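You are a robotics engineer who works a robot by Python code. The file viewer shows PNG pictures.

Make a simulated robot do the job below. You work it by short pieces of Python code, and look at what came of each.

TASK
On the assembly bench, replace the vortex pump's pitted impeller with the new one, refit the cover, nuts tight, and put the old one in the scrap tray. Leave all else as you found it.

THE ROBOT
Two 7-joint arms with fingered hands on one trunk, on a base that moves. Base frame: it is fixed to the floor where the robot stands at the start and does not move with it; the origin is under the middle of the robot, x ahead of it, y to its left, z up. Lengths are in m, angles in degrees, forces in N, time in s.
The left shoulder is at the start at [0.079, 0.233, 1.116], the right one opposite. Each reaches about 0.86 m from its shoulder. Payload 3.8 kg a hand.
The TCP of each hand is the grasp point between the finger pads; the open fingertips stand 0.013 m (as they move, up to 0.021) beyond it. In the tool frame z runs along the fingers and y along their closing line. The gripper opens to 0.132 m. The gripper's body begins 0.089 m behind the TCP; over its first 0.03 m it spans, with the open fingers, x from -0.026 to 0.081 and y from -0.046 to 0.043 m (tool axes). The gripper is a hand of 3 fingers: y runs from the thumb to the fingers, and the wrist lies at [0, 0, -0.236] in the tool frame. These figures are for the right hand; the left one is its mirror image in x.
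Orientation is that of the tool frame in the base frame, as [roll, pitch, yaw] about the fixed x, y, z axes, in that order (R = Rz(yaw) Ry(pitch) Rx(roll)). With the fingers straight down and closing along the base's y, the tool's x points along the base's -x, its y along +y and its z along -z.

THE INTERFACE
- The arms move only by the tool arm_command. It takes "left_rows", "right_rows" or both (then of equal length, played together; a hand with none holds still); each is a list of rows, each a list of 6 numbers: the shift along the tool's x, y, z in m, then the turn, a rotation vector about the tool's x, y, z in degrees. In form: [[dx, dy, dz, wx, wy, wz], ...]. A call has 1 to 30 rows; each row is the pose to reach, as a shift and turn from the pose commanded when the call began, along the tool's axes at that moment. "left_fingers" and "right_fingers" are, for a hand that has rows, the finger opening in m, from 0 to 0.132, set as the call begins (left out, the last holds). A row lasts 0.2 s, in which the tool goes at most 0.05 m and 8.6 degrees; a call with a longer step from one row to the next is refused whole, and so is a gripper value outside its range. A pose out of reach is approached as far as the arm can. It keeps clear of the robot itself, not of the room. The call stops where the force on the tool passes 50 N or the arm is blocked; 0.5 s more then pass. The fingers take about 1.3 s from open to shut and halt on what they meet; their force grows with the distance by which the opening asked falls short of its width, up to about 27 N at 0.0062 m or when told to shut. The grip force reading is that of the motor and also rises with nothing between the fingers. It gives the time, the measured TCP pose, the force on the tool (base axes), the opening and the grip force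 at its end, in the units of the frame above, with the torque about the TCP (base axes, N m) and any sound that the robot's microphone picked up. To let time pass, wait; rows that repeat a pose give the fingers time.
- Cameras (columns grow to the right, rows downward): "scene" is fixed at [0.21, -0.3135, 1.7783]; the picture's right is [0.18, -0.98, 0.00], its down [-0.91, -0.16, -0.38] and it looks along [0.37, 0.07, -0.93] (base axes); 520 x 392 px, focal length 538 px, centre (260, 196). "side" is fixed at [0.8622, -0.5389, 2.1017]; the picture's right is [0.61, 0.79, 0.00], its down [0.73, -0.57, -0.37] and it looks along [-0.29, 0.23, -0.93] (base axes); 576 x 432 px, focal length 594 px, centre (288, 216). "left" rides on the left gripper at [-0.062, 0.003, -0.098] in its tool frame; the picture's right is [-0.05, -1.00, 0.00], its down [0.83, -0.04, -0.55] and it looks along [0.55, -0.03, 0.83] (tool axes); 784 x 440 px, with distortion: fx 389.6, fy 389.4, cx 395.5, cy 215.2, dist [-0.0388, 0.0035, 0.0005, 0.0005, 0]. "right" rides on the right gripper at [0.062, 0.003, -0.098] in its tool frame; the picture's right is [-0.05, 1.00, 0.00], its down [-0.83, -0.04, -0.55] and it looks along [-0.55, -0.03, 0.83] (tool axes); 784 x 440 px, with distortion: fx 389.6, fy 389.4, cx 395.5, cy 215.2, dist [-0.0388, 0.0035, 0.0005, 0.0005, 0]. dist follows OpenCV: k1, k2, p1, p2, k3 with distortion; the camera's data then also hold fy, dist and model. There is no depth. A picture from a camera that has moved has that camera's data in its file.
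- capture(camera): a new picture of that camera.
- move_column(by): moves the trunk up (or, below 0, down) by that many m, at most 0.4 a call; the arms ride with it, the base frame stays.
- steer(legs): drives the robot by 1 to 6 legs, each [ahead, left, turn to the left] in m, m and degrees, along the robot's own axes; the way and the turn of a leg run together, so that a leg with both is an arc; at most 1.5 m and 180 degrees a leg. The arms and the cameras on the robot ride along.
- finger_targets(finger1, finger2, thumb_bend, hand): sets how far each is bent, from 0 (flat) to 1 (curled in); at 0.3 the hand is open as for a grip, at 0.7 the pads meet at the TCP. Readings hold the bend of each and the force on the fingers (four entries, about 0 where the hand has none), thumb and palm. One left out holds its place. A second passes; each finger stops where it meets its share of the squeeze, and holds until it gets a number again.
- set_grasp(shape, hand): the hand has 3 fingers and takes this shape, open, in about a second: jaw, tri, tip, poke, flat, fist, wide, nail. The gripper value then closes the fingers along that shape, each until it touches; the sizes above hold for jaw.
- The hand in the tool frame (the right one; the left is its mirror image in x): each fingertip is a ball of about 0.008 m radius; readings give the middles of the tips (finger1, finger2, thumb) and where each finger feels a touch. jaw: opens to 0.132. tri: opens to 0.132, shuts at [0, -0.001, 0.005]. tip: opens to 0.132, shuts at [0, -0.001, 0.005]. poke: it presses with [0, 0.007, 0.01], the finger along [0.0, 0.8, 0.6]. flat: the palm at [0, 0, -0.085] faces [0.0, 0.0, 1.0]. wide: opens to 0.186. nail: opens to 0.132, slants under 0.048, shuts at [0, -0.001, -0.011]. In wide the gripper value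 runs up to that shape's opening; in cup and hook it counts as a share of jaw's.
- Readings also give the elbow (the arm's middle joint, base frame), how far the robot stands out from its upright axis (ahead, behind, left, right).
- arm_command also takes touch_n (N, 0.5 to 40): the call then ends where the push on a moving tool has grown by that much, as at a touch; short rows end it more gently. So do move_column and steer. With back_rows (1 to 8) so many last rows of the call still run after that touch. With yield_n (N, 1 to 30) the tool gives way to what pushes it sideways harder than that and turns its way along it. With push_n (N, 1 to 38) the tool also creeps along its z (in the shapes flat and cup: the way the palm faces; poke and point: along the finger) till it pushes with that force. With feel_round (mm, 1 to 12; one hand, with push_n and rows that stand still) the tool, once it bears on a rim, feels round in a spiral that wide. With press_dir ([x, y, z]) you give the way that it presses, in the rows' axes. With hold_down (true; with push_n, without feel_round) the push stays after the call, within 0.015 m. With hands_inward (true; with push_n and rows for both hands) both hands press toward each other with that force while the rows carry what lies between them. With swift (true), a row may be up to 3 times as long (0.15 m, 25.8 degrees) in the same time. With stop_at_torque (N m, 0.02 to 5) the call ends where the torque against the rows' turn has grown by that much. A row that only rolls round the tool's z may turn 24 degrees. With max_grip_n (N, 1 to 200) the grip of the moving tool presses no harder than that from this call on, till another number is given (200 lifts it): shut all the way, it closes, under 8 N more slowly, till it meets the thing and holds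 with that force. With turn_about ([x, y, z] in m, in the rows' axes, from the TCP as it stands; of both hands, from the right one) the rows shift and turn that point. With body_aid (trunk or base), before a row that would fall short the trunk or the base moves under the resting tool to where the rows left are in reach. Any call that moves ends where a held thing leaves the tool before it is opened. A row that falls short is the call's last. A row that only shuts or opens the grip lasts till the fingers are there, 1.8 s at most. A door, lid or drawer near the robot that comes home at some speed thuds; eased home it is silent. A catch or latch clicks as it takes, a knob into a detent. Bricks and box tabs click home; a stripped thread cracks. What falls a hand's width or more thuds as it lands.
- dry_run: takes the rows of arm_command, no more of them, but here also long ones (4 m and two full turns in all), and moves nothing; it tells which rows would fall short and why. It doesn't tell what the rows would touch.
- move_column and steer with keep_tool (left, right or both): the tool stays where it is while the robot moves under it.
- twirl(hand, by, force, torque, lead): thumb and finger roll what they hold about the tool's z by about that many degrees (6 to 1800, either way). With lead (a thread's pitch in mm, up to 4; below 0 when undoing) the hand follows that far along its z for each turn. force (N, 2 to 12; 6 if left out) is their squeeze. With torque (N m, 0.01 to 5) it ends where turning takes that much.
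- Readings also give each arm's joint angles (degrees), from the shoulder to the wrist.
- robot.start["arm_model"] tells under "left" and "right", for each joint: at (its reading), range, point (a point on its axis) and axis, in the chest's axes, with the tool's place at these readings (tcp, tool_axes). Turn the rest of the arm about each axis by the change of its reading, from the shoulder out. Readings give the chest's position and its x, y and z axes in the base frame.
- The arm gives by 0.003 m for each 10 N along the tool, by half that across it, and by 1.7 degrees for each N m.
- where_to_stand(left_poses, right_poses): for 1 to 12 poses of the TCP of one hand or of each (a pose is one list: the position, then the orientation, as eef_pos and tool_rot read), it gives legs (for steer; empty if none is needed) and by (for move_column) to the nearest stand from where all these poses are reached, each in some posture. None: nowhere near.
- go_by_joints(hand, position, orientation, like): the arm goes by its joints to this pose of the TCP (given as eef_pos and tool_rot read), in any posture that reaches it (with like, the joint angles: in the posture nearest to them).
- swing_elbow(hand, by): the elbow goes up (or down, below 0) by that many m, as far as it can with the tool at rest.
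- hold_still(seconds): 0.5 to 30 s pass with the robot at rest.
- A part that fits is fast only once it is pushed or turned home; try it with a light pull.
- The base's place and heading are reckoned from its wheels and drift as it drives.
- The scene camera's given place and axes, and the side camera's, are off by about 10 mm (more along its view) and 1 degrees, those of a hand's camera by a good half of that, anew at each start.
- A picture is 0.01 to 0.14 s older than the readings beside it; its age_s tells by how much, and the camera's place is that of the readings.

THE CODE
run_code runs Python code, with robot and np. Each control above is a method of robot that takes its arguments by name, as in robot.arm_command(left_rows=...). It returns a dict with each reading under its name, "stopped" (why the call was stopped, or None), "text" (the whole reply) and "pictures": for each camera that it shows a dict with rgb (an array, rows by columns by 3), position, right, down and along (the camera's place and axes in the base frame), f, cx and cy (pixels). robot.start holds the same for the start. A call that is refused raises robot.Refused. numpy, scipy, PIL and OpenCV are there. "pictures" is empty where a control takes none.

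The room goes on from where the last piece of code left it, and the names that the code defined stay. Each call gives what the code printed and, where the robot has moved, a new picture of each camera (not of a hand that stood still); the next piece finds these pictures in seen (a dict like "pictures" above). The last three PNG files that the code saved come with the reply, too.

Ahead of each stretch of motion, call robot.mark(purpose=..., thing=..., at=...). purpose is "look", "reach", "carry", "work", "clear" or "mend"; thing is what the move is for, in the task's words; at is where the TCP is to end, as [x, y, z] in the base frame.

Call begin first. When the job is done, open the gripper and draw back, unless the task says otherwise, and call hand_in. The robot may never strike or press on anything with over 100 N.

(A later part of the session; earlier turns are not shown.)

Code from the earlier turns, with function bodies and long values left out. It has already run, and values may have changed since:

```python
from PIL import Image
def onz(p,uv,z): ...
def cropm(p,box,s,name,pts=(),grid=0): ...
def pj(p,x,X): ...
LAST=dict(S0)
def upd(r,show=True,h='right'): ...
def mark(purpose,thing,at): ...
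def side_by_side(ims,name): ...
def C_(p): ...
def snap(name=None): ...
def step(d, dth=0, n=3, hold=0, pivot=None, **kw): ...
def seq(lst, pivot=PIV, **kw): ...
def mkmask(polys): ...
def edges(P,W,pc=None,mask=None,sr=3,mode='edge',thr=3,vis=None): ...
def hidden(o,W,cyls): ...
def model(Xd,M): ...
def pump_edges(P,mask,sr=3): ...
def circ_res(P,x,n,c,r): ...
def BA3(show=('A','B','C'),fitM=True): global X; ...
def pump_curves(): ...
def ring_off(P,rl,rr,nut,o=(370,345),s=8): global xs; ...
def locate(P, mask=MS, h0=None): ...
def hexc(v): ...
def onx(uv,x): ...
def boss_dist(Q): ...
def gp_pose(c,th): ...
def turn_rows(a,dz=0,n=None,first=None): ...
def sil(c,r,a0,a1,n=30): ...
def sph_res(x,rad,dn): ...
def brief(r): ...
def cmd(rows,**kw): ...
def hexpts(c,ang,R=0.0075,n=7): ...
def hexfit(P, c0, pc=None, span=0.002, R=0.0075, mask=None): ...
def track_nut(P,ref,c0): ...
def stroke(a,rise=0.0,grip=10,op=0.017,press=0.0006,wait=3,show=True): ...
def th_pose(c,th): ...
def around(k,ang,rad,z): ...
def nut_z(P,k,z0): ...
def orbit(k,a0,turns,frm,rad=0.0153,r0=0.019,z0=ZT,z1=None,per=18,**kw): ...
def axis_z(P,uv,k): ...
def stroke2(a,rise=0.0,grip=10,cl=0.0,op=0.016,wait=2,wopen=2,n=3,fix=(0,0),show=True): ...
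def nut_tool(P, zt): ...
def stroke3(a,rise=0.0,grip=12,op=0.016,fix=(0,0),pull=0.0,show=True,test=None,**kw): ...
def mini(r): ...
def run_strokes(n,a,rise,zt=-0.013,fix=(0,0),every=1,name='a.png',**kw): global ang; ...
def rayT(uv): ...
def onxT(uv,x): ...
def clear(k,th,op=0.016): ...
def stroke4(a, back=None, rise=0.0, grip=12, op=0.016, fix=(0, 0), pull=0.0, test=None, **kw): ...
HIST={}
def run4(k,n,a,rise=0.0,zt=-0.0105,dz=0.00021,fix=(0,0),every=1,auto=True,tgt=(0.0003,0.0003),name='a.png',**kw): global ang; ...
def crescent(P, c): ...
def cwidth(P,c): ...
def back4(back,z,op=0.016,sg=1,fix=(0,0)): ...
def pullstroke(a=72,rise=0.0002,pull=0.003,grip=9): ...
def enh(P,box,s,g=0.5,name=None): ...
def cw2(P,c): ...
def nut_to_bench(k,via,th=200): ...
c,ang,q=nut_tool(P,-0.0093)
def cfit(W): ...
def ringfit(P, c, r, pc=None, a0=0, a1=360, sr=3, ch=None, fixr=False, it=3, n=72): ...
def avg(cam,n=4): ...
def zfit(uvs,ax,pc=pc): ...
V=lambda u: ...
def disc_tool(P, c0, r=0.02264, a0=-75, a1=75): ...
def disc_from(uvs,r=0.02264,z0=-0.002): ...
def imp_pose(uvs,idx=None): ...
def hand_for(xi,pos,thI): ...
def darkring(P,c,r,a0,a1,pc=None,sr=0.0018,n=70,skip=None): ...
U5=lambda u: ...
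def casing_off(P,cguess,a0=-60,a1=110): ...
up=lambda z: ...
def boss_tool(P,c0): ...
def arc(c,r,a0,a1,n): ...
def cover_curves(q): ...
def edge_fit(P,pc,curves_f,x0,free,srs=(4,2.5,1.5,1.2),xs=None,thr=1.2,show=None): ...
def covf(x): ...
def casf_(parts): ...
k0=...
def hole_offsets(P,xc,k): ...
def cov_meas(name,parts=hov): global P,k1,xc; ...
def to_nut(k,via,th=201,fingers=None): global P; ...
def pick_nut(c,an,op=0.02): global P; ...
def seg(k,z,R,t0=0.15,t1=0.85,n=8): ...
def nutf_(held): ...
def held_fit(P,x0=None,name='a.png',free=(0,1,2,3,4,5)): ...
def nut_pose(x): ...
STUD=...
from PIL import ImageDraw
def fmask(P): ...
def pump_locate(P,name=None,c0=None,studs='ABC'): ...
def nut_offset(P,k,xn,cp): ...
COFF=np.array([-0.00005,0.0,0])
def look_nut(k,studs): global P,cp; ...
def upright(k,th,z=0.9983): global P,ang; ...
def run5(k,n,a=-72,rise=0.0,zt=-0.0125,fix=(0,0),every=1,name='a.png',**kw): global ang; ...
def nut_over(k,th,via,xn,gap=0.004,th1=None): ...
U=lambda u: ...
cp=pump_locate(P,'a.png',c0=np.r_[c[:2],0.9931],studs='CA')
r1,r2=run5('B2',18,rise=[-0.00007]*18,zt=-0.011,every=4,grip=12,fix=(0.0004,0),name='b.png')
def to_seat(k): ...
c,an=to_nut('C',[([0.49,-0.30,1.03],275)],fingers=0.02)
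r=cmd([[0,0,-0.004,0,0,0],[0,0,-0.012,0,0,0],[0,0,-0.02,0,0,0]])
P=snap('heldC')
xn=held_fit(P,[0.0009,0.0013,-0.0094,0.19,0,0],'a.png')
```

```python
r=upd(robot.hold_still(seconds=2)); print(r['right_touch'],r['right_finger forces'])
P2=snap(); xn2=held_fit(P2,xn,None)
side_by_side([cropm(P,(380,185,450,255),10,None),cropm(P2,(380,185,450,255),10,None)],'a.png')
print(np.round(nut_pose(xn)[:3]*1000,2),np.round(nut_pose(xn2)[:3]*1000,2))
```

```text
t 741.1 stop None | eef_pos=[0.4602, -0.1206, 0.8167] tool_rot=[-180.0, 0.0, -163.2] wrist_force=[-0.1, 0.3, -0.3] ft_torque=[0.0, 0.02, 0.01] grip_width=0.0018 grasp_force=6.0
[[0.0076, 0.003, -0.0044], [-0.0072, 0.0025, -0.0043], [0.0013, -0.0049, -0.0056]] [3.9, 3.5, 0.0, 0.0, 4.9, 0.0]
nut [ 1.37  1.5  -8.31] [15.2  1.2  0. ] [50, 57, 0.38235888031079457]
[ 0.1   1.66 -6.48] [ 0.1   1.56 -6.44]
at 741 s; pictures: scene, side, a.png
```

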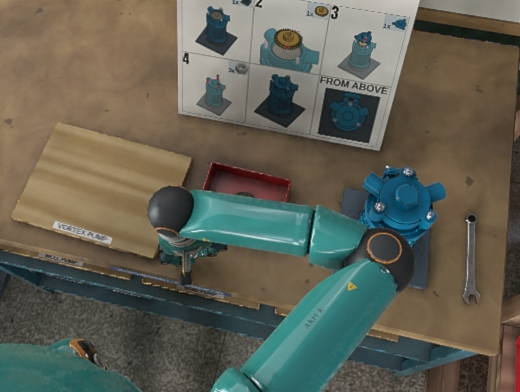

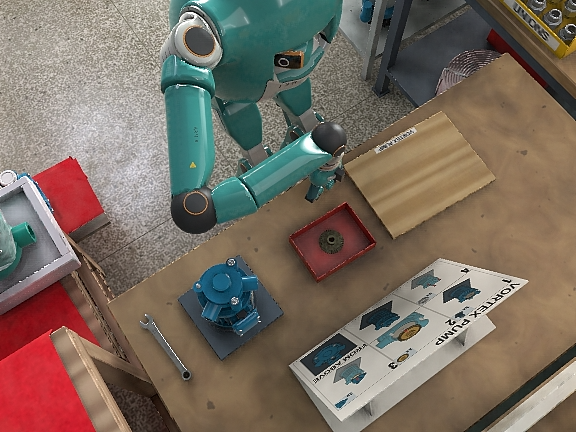

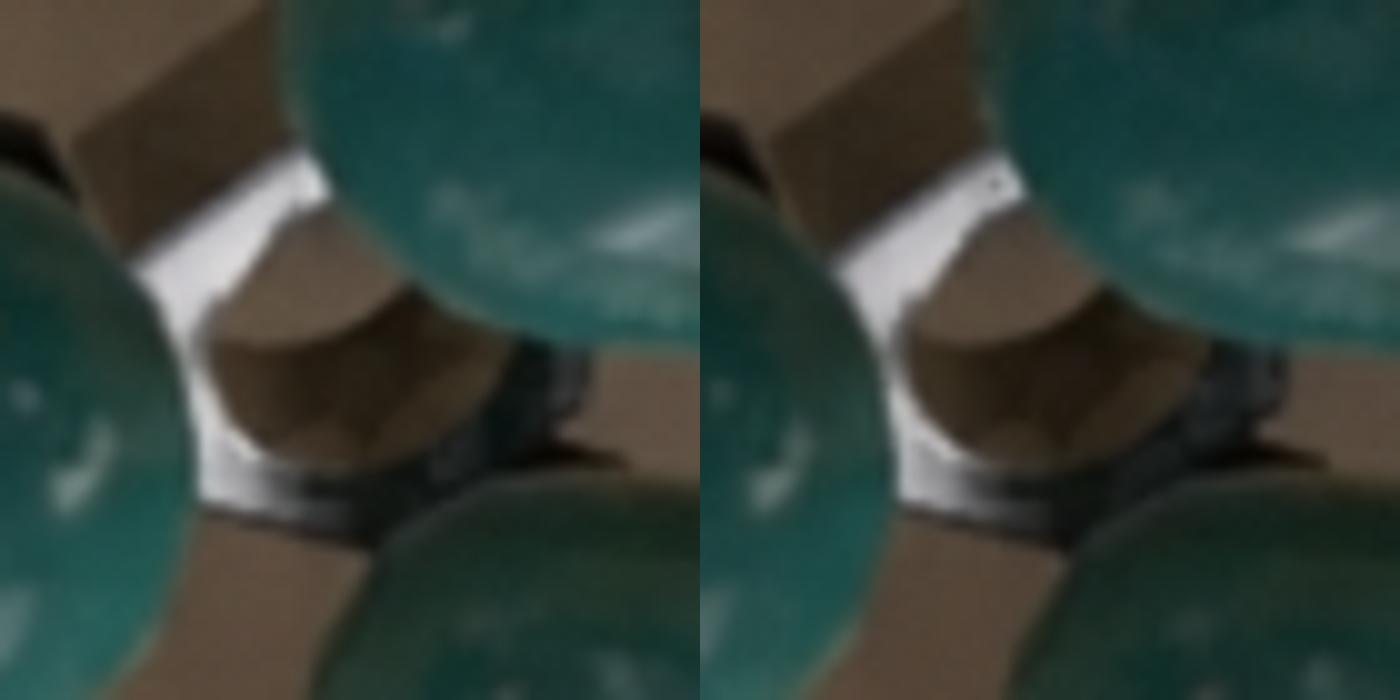

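```python
xn=xn2
def fmask(P):
    m=Image.new('L',(784,440),0); d=ImageDraw.Draw(m)
    d.polygon([(0,440),(0,300),(200,195),(360,188),(402,196),(402,148),(520,140),(640,150),(784,195),(784,440),(596,440),(596,372),(500,312),(420,298),(400,272),(305,292),(292,310),(215,362),(228,440)],fill=1); return np.array(m)>0
r=nut_over('C',270,[([0.485,-0.33,1.055],250)],xn,th1=210,gap=0.005); print(r['right_touch'])
P=snap('overC'); xn=held_fit(P,xn,'c.png'); Image.fromarray(P['rgb']).resize((1568,880),Image.BICUBIC).save('a.png')
```

```text
t 745.1 stop None | eef_pos=[0.5313, -0.4984, 1.0125] tool_rot=[165.1, 0.0, -90.0] wrist_force=[-0.7, 0.5, -0.7] ft_torque=[0.02, 0.02, -0.02] grip_width=0.0012 grasp_force=6.4
    right joints allow a turn about the tool's z of: [160.0, -180.0]
[[0.0074, 0.0022, -0.0047], [-0.0074, 0.0016, -0.0042], [0.0002, -0.0054, -0.0048]]
nut [ 2.36  1.19 -9.25] [15.2 -0.6 -8.8] [47, 57, 0.5187137705098226]
at 745 s; pictures: scene, right, side, c.png, a.png
```

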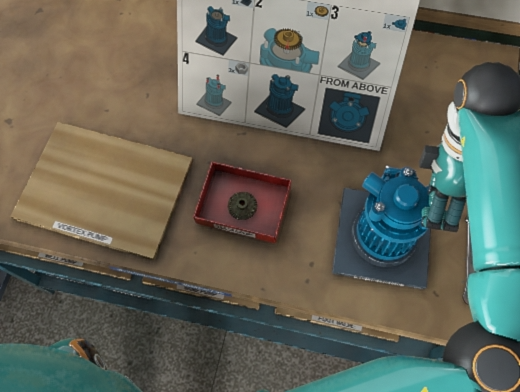

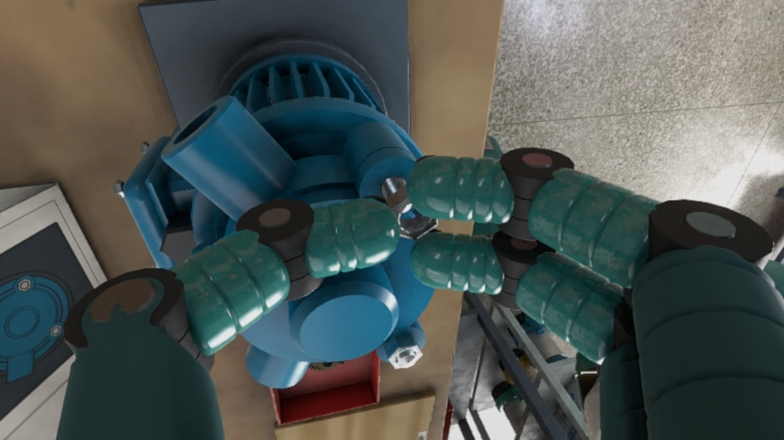

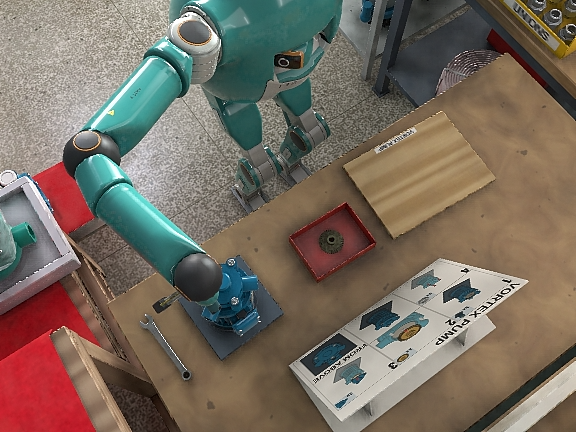

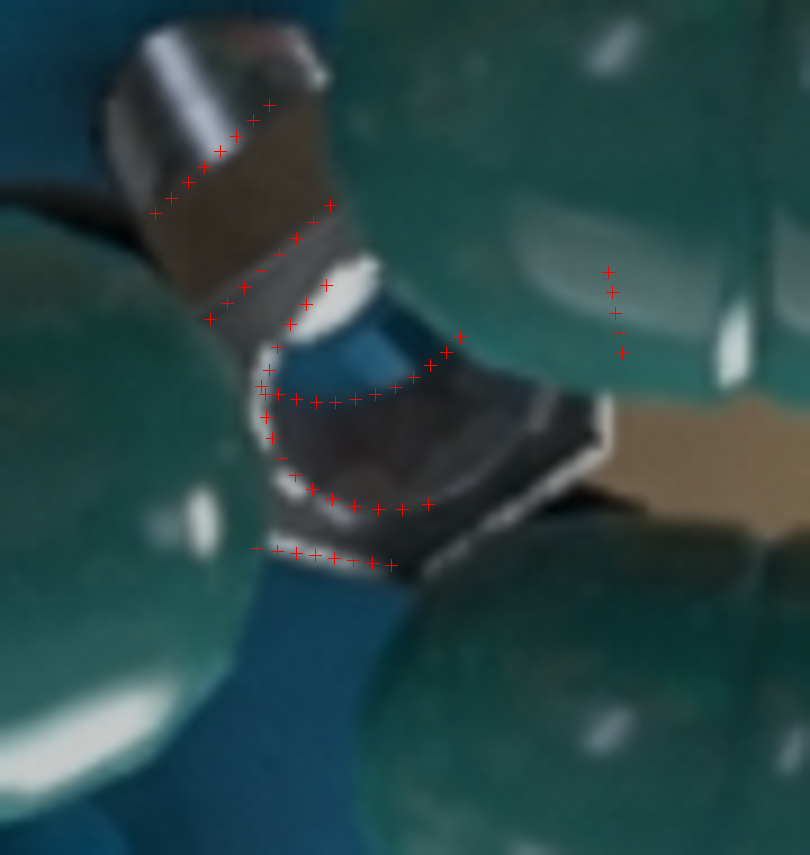

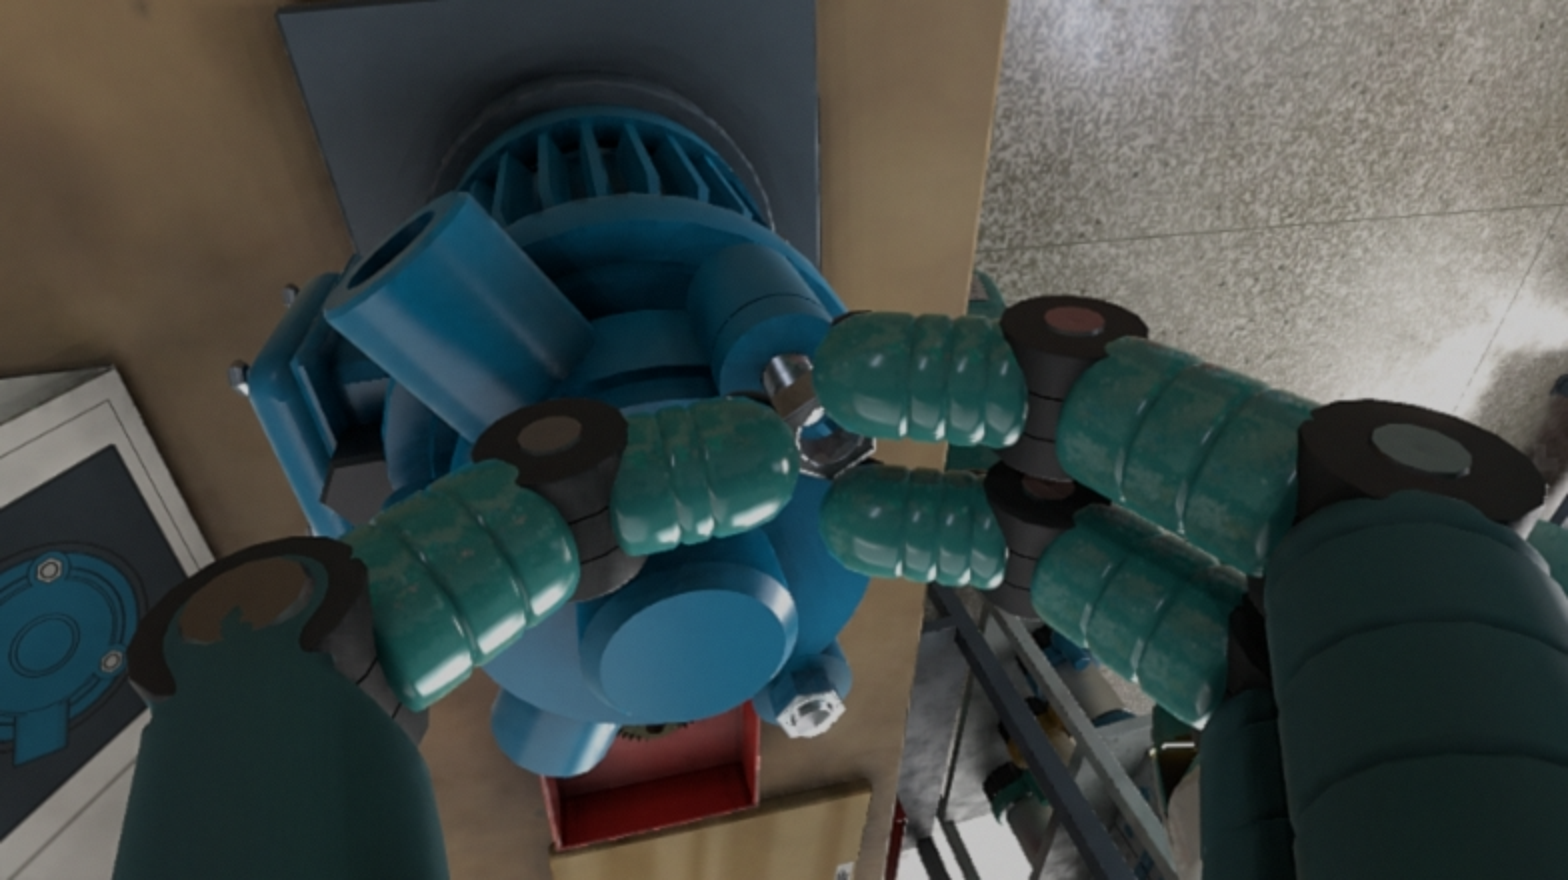

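```python
c,r_=cfit([onz(C_(P),np.array(u)/2,1.0177) for u in[(600,668),(700,590),(788,640),(690,723),(635,612),(765,688)]]); print(c,r_)
def locC(P,c0,name=None):
    pc=C_(P); sc=STUD['C']-np.r_[k0[:2],0.9931]
    def f(c):
        cv=c+COFF+[0,0,0.007]; lug=cv+[sc[0],sc[1],0]
        cs=[arc(cv+[0,0,0.01762],0.01504,0,355,60),arc(lug,0.0111,250,350,16),arc(lug-COFF-[0,0,0.007],0.011,235,320,14),arc(cv,0.0381,150,165,5),arc(cv,0.0381,60,95,10)]
        return np.vstack([q[0] for q in cs]),np.vstack([q[1] for q in cs])
    x,*st=edge_fit(P,pc,f,c0,[0,1],srs=(3,2),xs=[1e-3]*3,thr=0.6); x,*st=edge_fit(P,pc,f,x,[0,1,2],srs=(2,1.5,1.2),xs=[1e-3]*3,thr=0.6,show=((230,110,480,390),4,name) if name else None); print('pump',np.round(x*1000,2),st); return x
def lookC(name='a.png',c0=None):
    global P,cp
    P=snap(); cp=locC(P,cp if c0 is None else c0,name); d=nut_offset(P,'C',xn,cp); S_=cp+STUD['C']-np.r_[k0[:2],0.9931]
    cropm(P,(370,160,460,260),9,'b.png',list(pj(C_(P),np.zeros(6),arc(S_,0.004,0,340,18)[0]))+list(pj(C_(P),np.zeros(6),arc(S_-[0,0,0.0087],0.004,200,380,9)[0]))); return d
d=lookC(c0=np.r_[c[:2],0.9931])
```

```text
[ 0.5547 -0.459   1.0177] 0.015440537314675108
pump [ 554.87 -459.58  993.51] [90, 105, 0.42199482638493285]
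stud - nut bottom [ 0.31  0.92 -2.74] axis [ 0.003  0.011 -1.   ]
at 745 s; pictures: a.png, b.png
```

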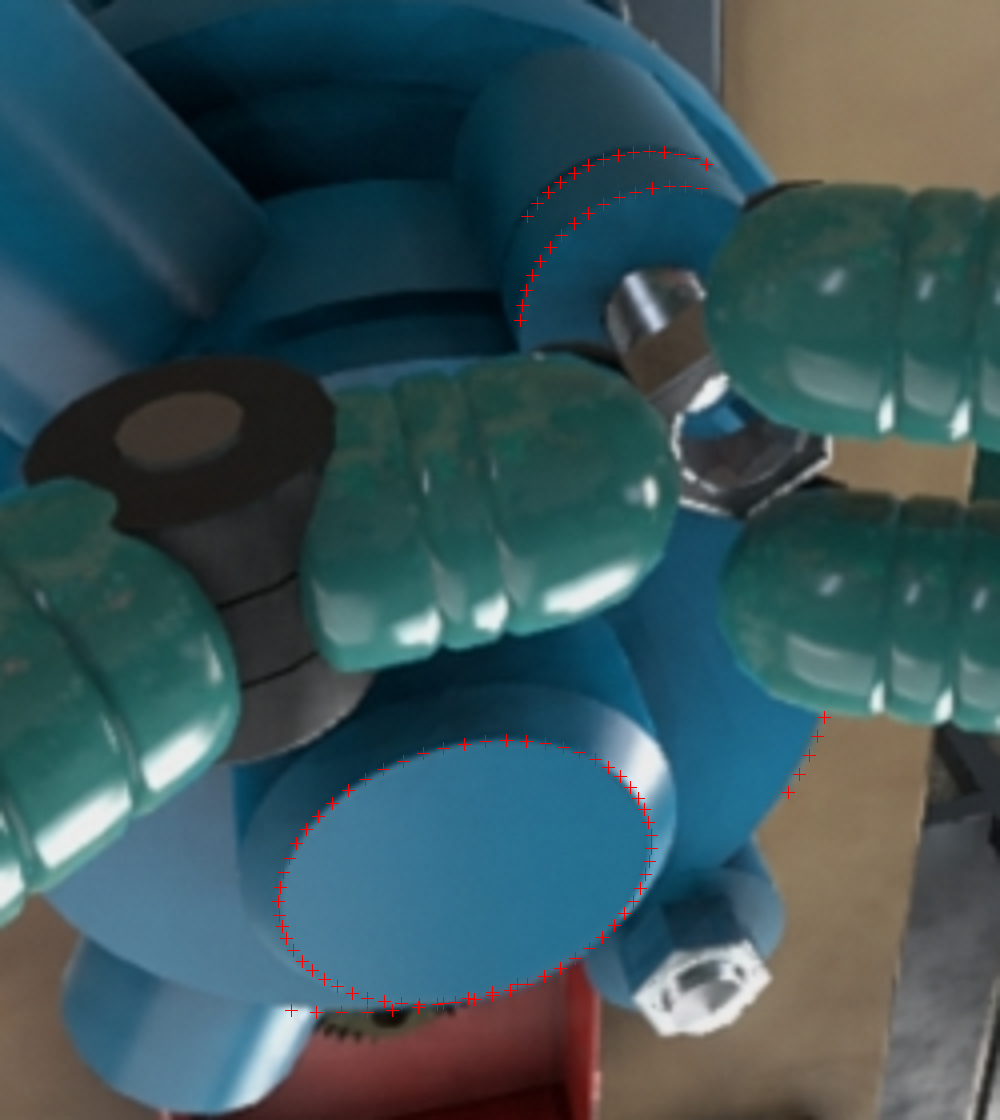

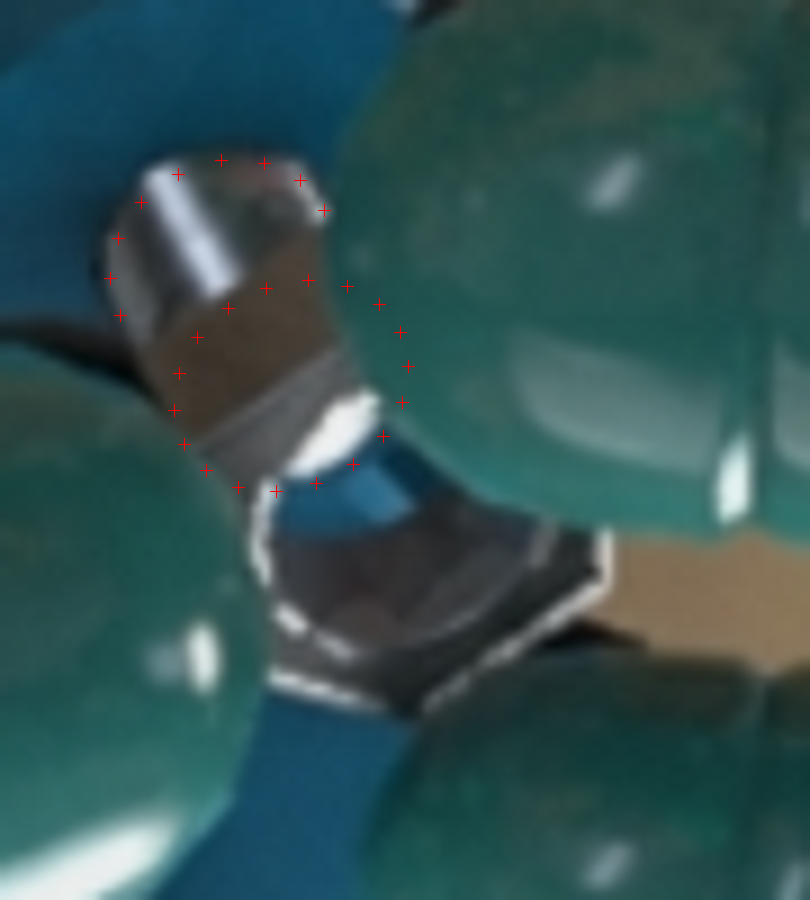

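```python
mark('work','nut',[0.5315,-0.498,1.003])
r=step([0.0003,0.0006,-0.001],n=2,hold=1)
d=lookC(None); d[1]-=0.0003
if np.linalg.norm(d[:2])<0.0009:
    e=list(d[:2]*0.6); z0=-d[2]
    r=seq([([*e,-z],0) for z in(z0,z0+0.002,z0+0.004,z0+0.0052,z0+0.0065)],pivot=[0,0,0],touch_n=2.0); print(r['right_touch'],r['right_finger forces'])
    d=lookC(None)
```

```text
t 745.7 stop None | eef_pos=[0.5297, -0.4977, 1.0119] tool_rot=[165.1, 0.0, -90.1] wrist_force=[0.2, 0.3, -1.1] ft_torque=[-0.01, 0.01, -0.02] grip_width=0.0012 grasp_force=5.8
    right joints allow a turn about the tool's z of: [160.0, -180.0]
pump [ 554.19 -459.47  994.27] [91, 105, 0.41379300593775104]
stud - nut bottom [ 0.2   0.92 -1.74] axis [ 0.004  0.011 -1.   ]
t 747.1 stop stopped in row 4 (right hand): the force on the tool changed by as much as was asked; the commanded pose now lies on the row's line, as far along as the tool got | eef_pos=[0.5323, -0.4987, 1.0073] tool_rot=[165.1, 0.0, -90.1] wrist_force=[-0.6, 0.3, 0.7] ft_torque=[-0.01, 0.0, -0.03] grip_width=0.0012 grasp_force=6.0
    right joints allow a turn about the tool's z of: [160.0, -180.0] / stopped in row 4 (right hand): the force on the tool changed by as much as was asked; the commanded pose now lies on the row's line, as far along as the tool got
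[[0.0068, 0.0024, -0.004], [-0.0073, 0.002, -0.0039], [-0.0013, -0.0063, -0.0038]] [3.1, 4.3, 0.0, 0.0, 5.0, 0.0]
pump [ 555.27 -459.68  994.17] [85, 105, 0.3616077872811811]
stud - nut bottom [0.19 0.64 2.63] axis [ 0.004  0.01  -1.   ]
at 747 s; pictures: scene, right, side, b.png
```

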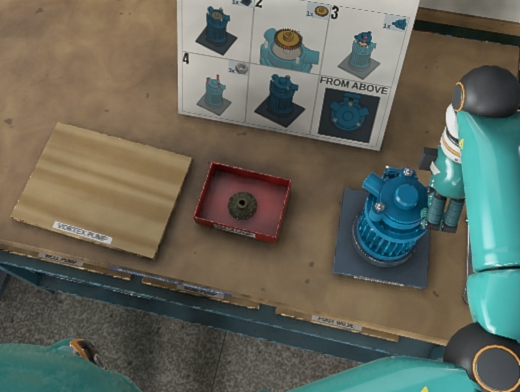

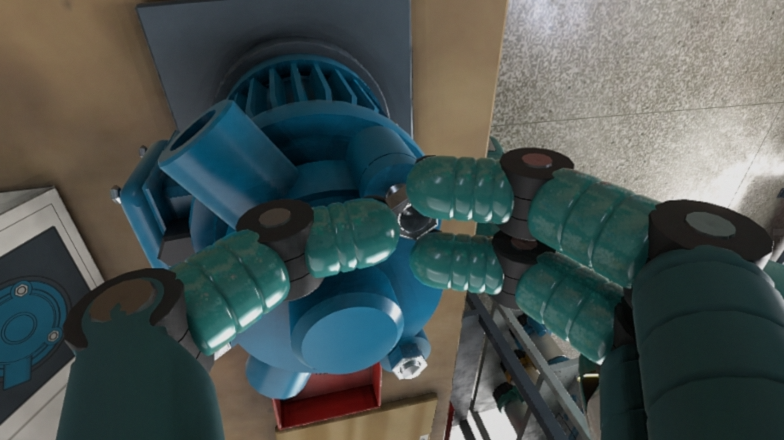

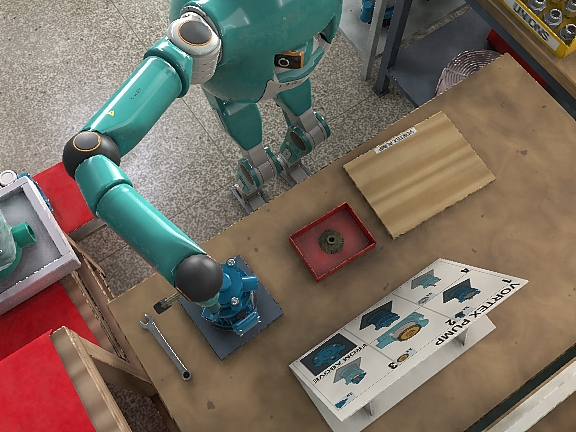

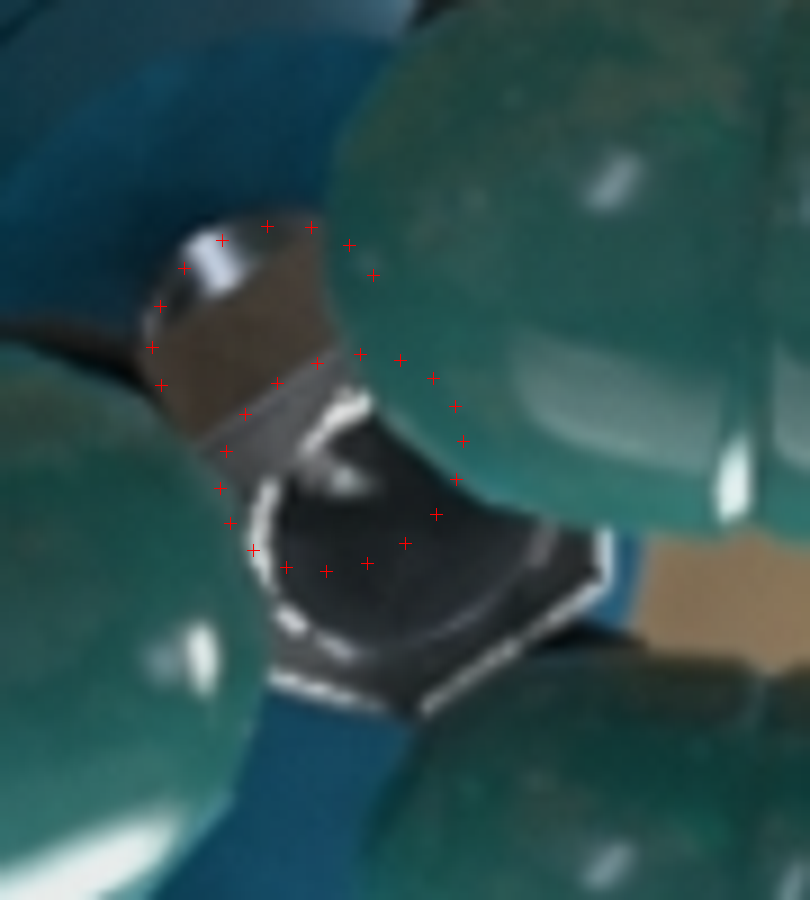

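```python
r=seq([([0,0.0003,-z],0) for z in(0.001,0.002,0.003)],pivot=[0,0,0],touch_n=2.5); print(r['right_touch'],r['right_finger forces'])
d=lookC(None)
if d[2]>0.0033:
    cp[2]=0.9931+(cp[2]-0.9931); c=upright('C',272,z=0.9980); enh(P,(360,160,455,275),7,0.7,'a.png')
```

```text
t 748.2 stop None | eef_pos=[0.5323, -0.4949, 1.0029] tool_rot=[165.1, 0.0, -90.1] wrist_force=[0.2, 1.4, 0.4] ft_torque=[-0.01, -0.01, -0.05] grip_width=0.0013 grasp_force=4.5
    right joints allow a turn about the tool's z of: [160.0, -180.0]
[[0.0066, 0.0018, -0.0034], [-0.0063, 0.0019, -0.0045], [-0.0012, -0.0048, -0.0037]] [4.0, 5.8, 0.1, 0.0, 4.0, 0.0]
pump [ 555.   -459.    994.08] [83, 105, 0.36458435818127566]
stud - nut bottom [-0.43 -0.61  5.87] axis [ 0.004  0.01  -1.   ]
750.5 None [0.5303, -0.497, 0.998] -87.7 F [-0.9, 0.0, 0.3] Tz 0.01 w 0.0146 0.0 [[15.9, -9.3], [15.6, -10.1], [-17.6, -12.5]] [0.1, 0.0, 0.0]
[ -0.6  -1.1 -12.7] 3 0.85 zT [ 0.5313 -0.4982  0.9986] depth mark 0.59
at 751 s; pictures: scene, right, side, b.png, a.png
```

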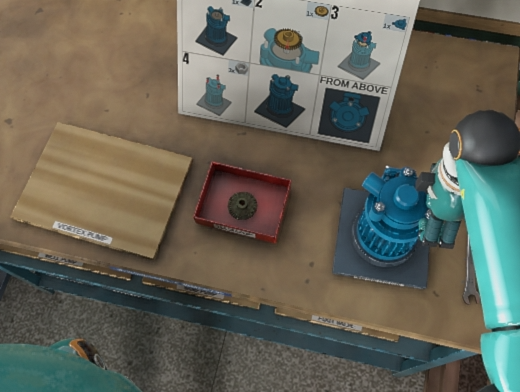

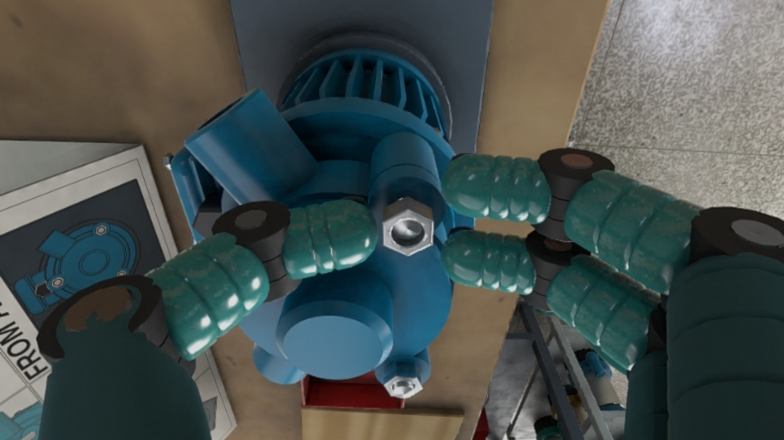

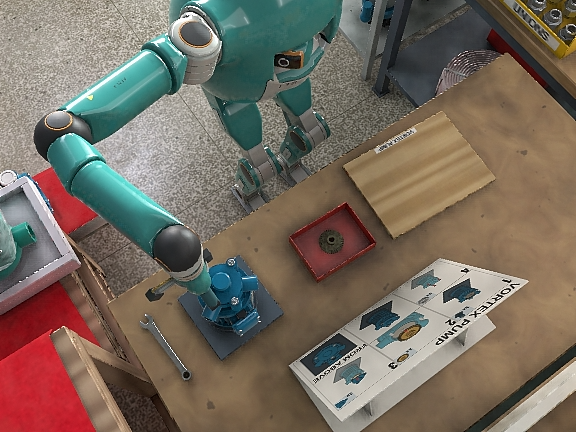

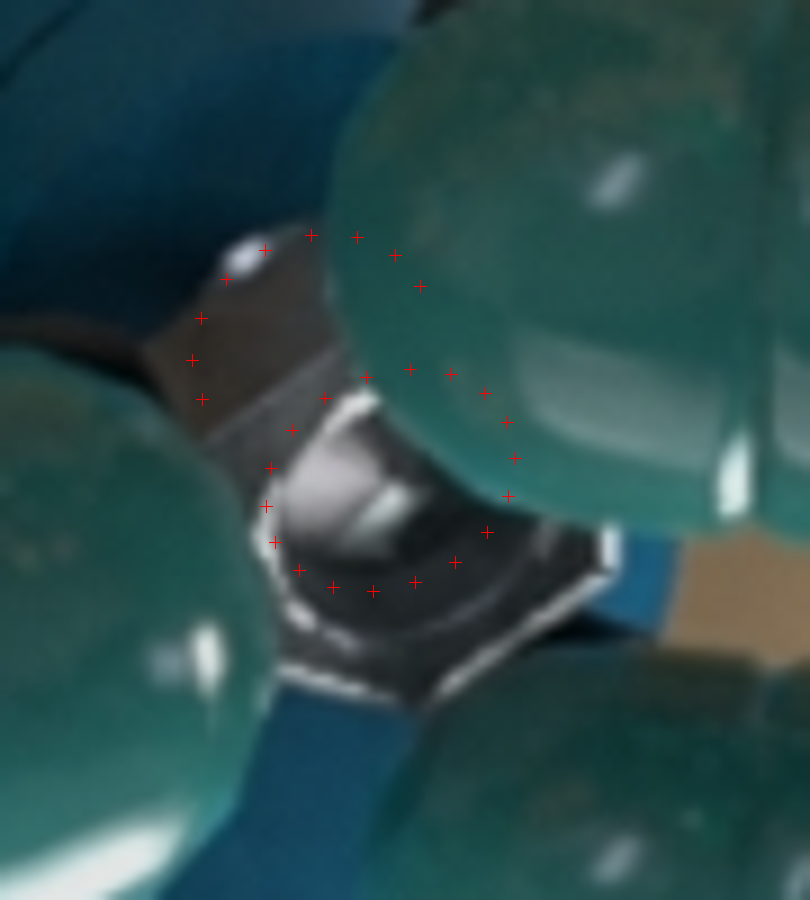

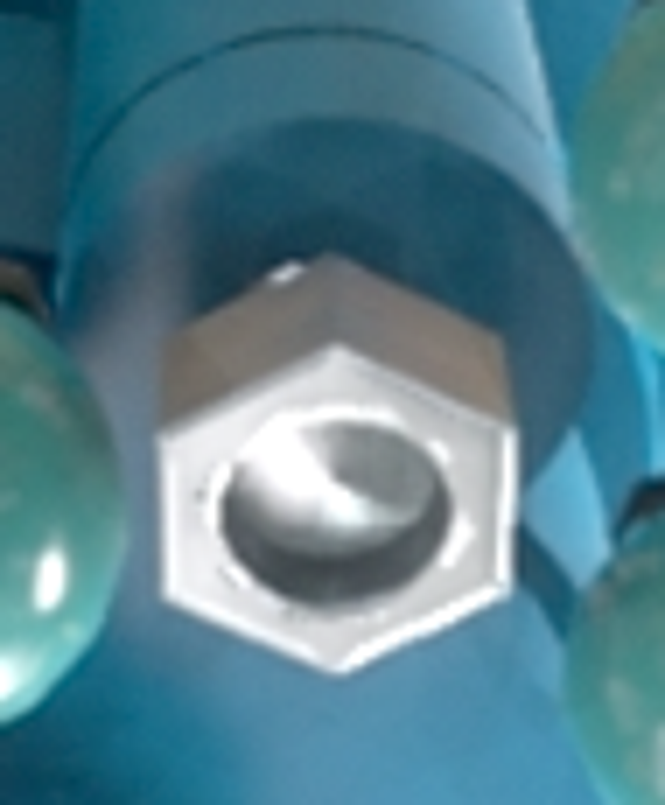

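```python
r1,r2=stroke4(-56,-72,rise=-0.0002,pull=-0.0008,grip=10,fix=(-0.0004,-0.001)); brief(r1); brief(r2)
P=snap(); c,an,q=nut_tool(P,-0.0125); d=((an-16-ang)-30)%60+30; ang=an; HIST['C2']=[dict(P=P,c=c,d=d)]; print(d,c,an,q,cw2(P,c))
r1,r2=run5('C2',4,rise=-0.00012,pull=-0.0006,grip=10)
```

```text
752.4 None [0.5322, -0.4965, 0.9966] -141.0 F [1.5, 0.1, 2.0] Tz -0.01 w 0.0033 7.0 [[6.0, -12.4], [6.7, -10.4], [-12.2, -12.7]] [2.5, 3.0, 5.0]
753.9 None [0.5326, -0.4969, 0.9972] -71.8 F [0.3, 0.5, 0.0] Tz 0.02 w 0.0157 0.0 [[16.8, -10.7], [16.5, -10.7], [-17.1, -11.3]] [0.0, 0.0, 0.1]
44.84261553413722 [-0.0008  0.0004 -0.0125] 3.78113844147771 0.8609733215014601 0.8461128244116939
755.8  z 996.7 F [-0.3, 0.5, 0.5] w 0.6 [6.0, 5.8, 7.6] | Tz -0.03 #2 turned 61 sum 106 ang 5 [-0.2  0.2] zT 997.7 0.87 mark 1.07
759.3  z 995.9 F [1.2, -0.7, -0.5] w 2.5 [3.6, 3.6, 5.5] | Tz 0.02 #3 turned 59 sum 165 ang 4 [-1.4 -0.1] zT 999.0 0.9 mark 1.21
762.7  z 996.4 F [1.3, -2.2, 0.7] w 1.7 [2.2, 2.8, 5.8] | Tz 0.01 #4 turned 65 sum 230 ang 9 [-0.9  0.4] zT 997.7 0.86 mark 1.73
766.4  z 996.4 F [1.6, -1.8, 0.8] w 0.9 [1.2, 3.5, 6.3] | Tz -0.03 #5 turned 59 sum 289 ang 8 [-0.5 -0. ] zT 997.8 0.88 mark 2.17
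at 768 s; pictures: scene, right, side, a.png
```

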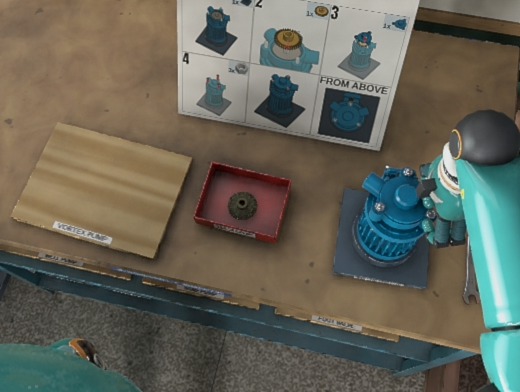

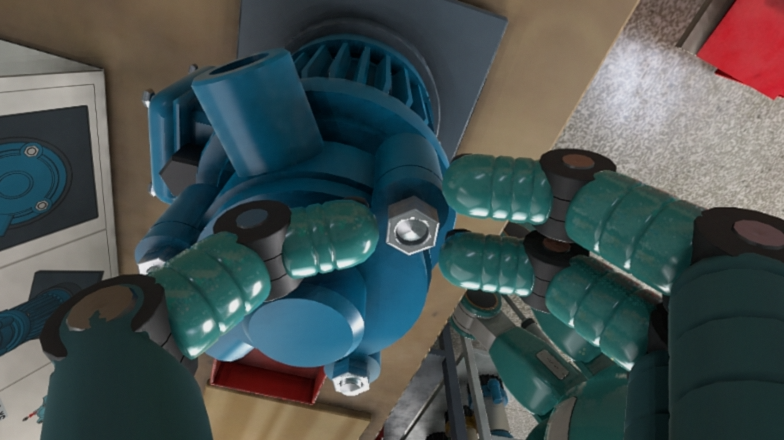

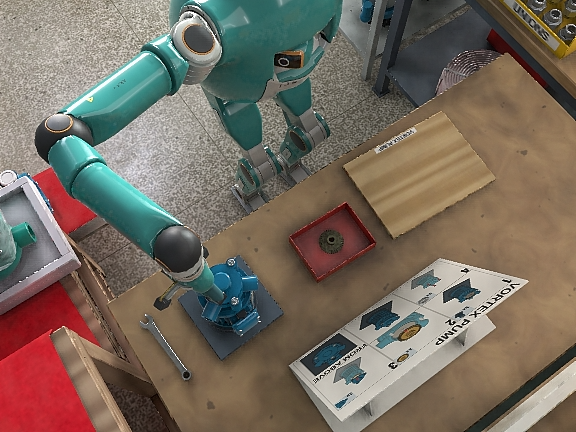

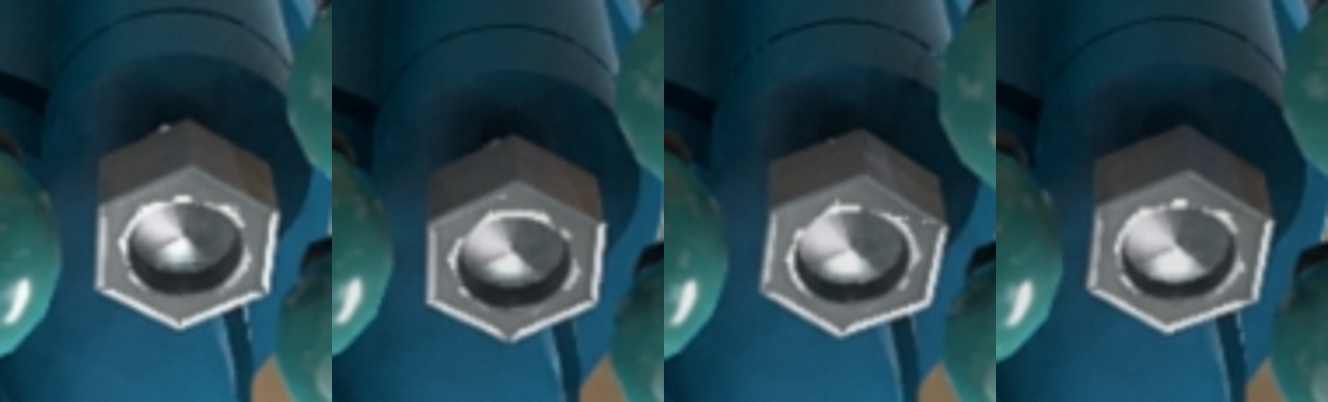

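```python
r1,r2=run5('C2',19,rise=[-0.00003]*19,zt=-0.011,every=4,grip=12)
```

```text
769.8  z 997.3 F [1.4, -2.0, -0.1] w 2.6 [4.7, 2.8, 5.9] | Tz 0.01 #6 turned 59 sum 349 ang 8 [-2.1  0.5] zT 997.7 0.72 mark 2.35
773.2  z 997.1 F [0.1, -1.5, -0.5] w 2.0 [6.4, 3.9, 8.2] | Tz 0.0 #7 turned 57 sum 406 ang 5 [-1.6  0.6] zT 997.5 0.81 mark 2.60
776.6  z 998.1 F [0.0, -3.2, -1.1] w 2.4 [5.3, 3.7, 8.0] | Tz 0.0 #8 turned 60 sum 466 ang 5 [-1.2  0.8] zT 997.5 0.84 mark 2.78
780.0  z 998.0 F [-2.1, -1.0, 0.6] w 2.6 [5.7, 4.6, 5.8] | Tz 0.0 #9 turned 60 sum 526 ang 5 [-1.7  0.3] zT 997.3 0.8 mark 3.04
783.4  z 995.8 F [-1.2, -1.4, 1.2] w 2.3 [5.3, 4.7, 7.4] | Tz 0.03 #10 turned 60 sum 586 ang 5 [-1.4  0.1] zT 998.1 0.87 mark 3.16
786.9  z 997.7 F [-0.8, -2.6, -0.1] w 2.0 [7.0, 4.6, 8.5] | Tz -0.01 #11 turned 61 sum 646 ang 5 [-0.1  0.4] zT 998.2 0.92 mark 3.34
790.3  z 998.1 F [-1.5, -2.4, 1.3] w 0.7 [7.3, 7.6, 8.4] | Tz 0.01 #12 turned 58 sum 704 ang 3 [-1.   0.9] zT 998.0 0.87 mark 3.52
793.7  z 998.7 F [0.2, -1.3, -0.6] w 2.1 [3.8, 5.2, 7.2] | Tz 0.02 #13 turned 62 sum 766 ang 5 [-0.2  0.1] zT 997.9 0.94 mark 3.62
797.1  z 997.4 F [-3.7, -0.8, 2.4] w 2.0 [8.8, 8.0, 8.9] | Tz 0.02 #14 turned 64 sum 830 ang 9 [-0.   0.6] zT 997.2 0.97 mark 3.80
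800.4  z 999.3 F [-2.2, -1.5, 2.7] w 1.8 [9.4, 8.8, 8.2] | Tz 0.01 #15 turned 63 sum 893 ang 11 [-0.7  0.4] zT 998.4 0.95 mark 3.92
804.1  z 999.4 F [-2.2, -2.0, 3.0] w 2.7 [8.6, 7.3, 10.0] | Tz 0.02 #16 turned 59 sum 952 ang 11 [-0.4 -0. ] zT 998.1 0.96 mark 4.01
807.8  z 998.2 F [-0.5, -1.0, 0.9] w 3.2 [5.4, 6.7, 7.4] | Tz 0.0 #17 turned 55 sum 1007 ang 6 [ 0.4 -0. ] zT 998.0 0.99 mark 1.90
811.2  z 997.9 F [-3.7, 0.0, 0.2] w 2.2 [8.6, 7.5, 8.6] | Tz 0.04 #18 turned 63 sum 1070 ang 9 [ 1.  -0.1] zT 998.5 1.02 mark 1.90
814.8  z 998.3 F [-1.7, -0.7, 1.4] w 1.4 [7.8, 8.3, 9.2] | Tz 0.02 #19 turned 59 sum 1129 ang 8 [0.3 0.1] zT 998.5 1.02 mark 1.90
818.2  z 997.3 F [0.0, -1.1, 0.1] w 2.4 [7.6, 7.4, 9.7] | Tz -0.01 #20 turned 60 sum 1189 ang 8 [0.8 0.5] zT 998.8 1.02 mark 1.90
821.9  z 998.2 F [-2.7, -1.7, 3.5] w 2.5 [8.1, 6.3, 9.0] | Tz 0.02 #21 turned 62 sum 1251 ang 10 [0.9 0.5] zT 997.8 1.03 mark 1.90
825.7  z 997.4 F [-0.2, -2.6, 0.6] w 3.2 [4.0, 2.6, 3.7] | Tz 0.03 #22 turned 62 sum 1313 ang 12 [ 1.8 -0.1] zT 998.2 1.05 mark 1.90
829.0  z 998.2 F [-3.9, -0.5, 1.1] w 3.0 [7.4, 5.6, 2.7] | Tz 0.03 #23 turned 62 sum 1375 ang 14 [1.2 0.4] zT 998.6 1.05 mark 1.90
832.3  z 998.0 F [-0.9, -1.5, 3.4] w 1.9 [8.2, 7.1, 9.7] | Tz 0.0 #24 turned 58 sum 1433 ang 11 [1.6 0.2] zT 998.7 1.06 mark 1.90
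at 834 s; pictures: scene, side, a.png
```

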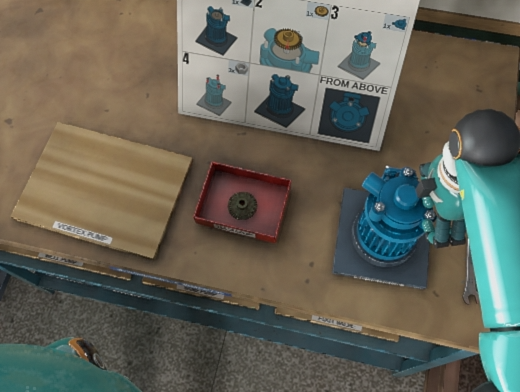

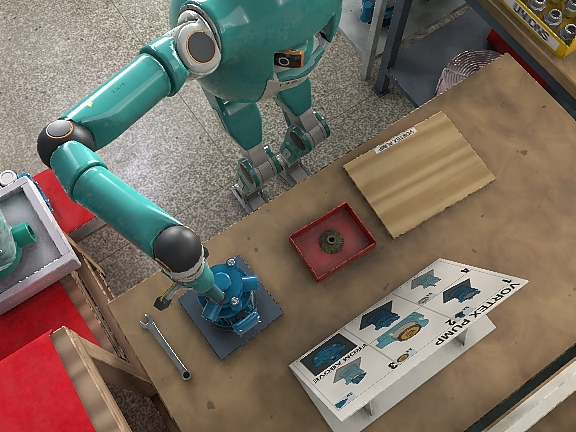

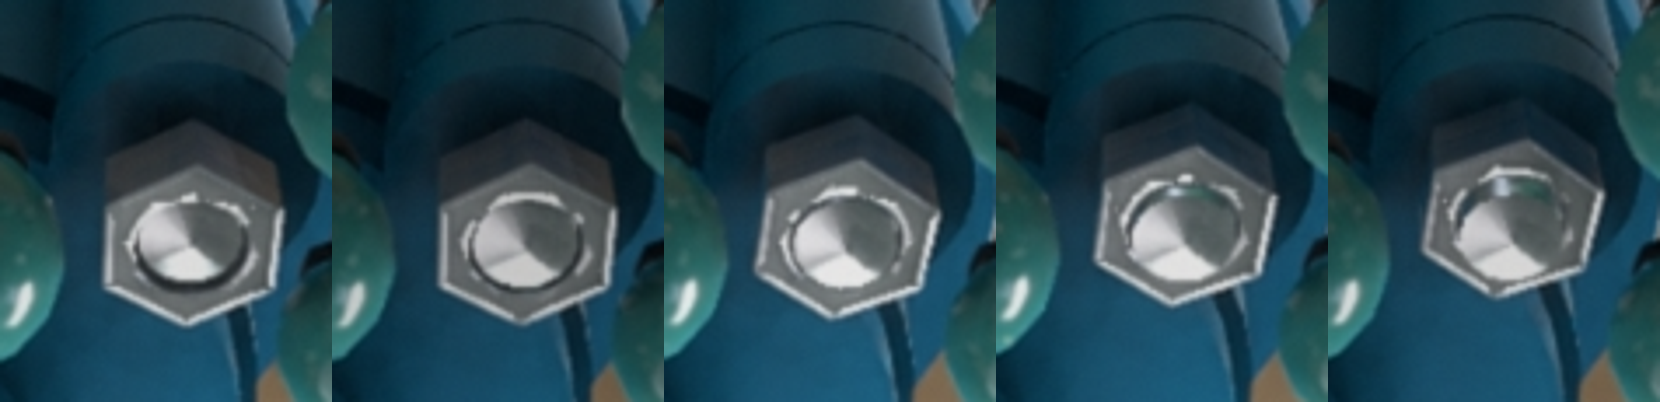

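```python
rows=[[0,0,0.0006,0,0,0],[0,0,0.001,0,0,1.5]]+[[0,0,0.0012,0,0,1.5+67.5*t] for t in(0.3,0.6,0.85,1.0)]
r=cmd(rows,right_fingers=0.0,max_grip_n=12,swift=True); print(r['right_ft_torque'])
r=cmd([[0,0,-0.0003,0,0,0]],right_fingers=0.016)
P=snap('seatC'); c,an,q=nut_tool(P,-0.0095); thw=LAST['right_tool_rot'][2]%360; print(c,an,q,'corner at',(thw-an)%60,'was',(288.2-ang)%60); cropm(P,(360,160,455,275),6,'a.png')
```

```text
836.0 None [0.5323, -0.498, 0.9974] -141.0 F [-4.0, 0.1, 2.2] Tz 0.07 w 0.0017 11.2 [[6.0, -11.0], [9.6, -10.2], [-11.2, -13.2]] [11.0, 8.3, 8.2]
[0.02, -0.04, 0.07]
837.6 None [0.5324, -0.4978, 0.9975] -141.0 F [-0.6, -0.9, 0.4] Tz 0.01 w 0.0156 0.1 [[16.3, -11.1], [15.7, -10.3], [-16.3, -12.4]] [0.0, 0.0, 0.0]
[ 0.0014  0.0012 -0.0095] 53.439236159209976 0.9859739844686478 corner at 45.56076384079003 was 36.71983230834837
at 838 s; pictures: scene, right, side, a.png
```

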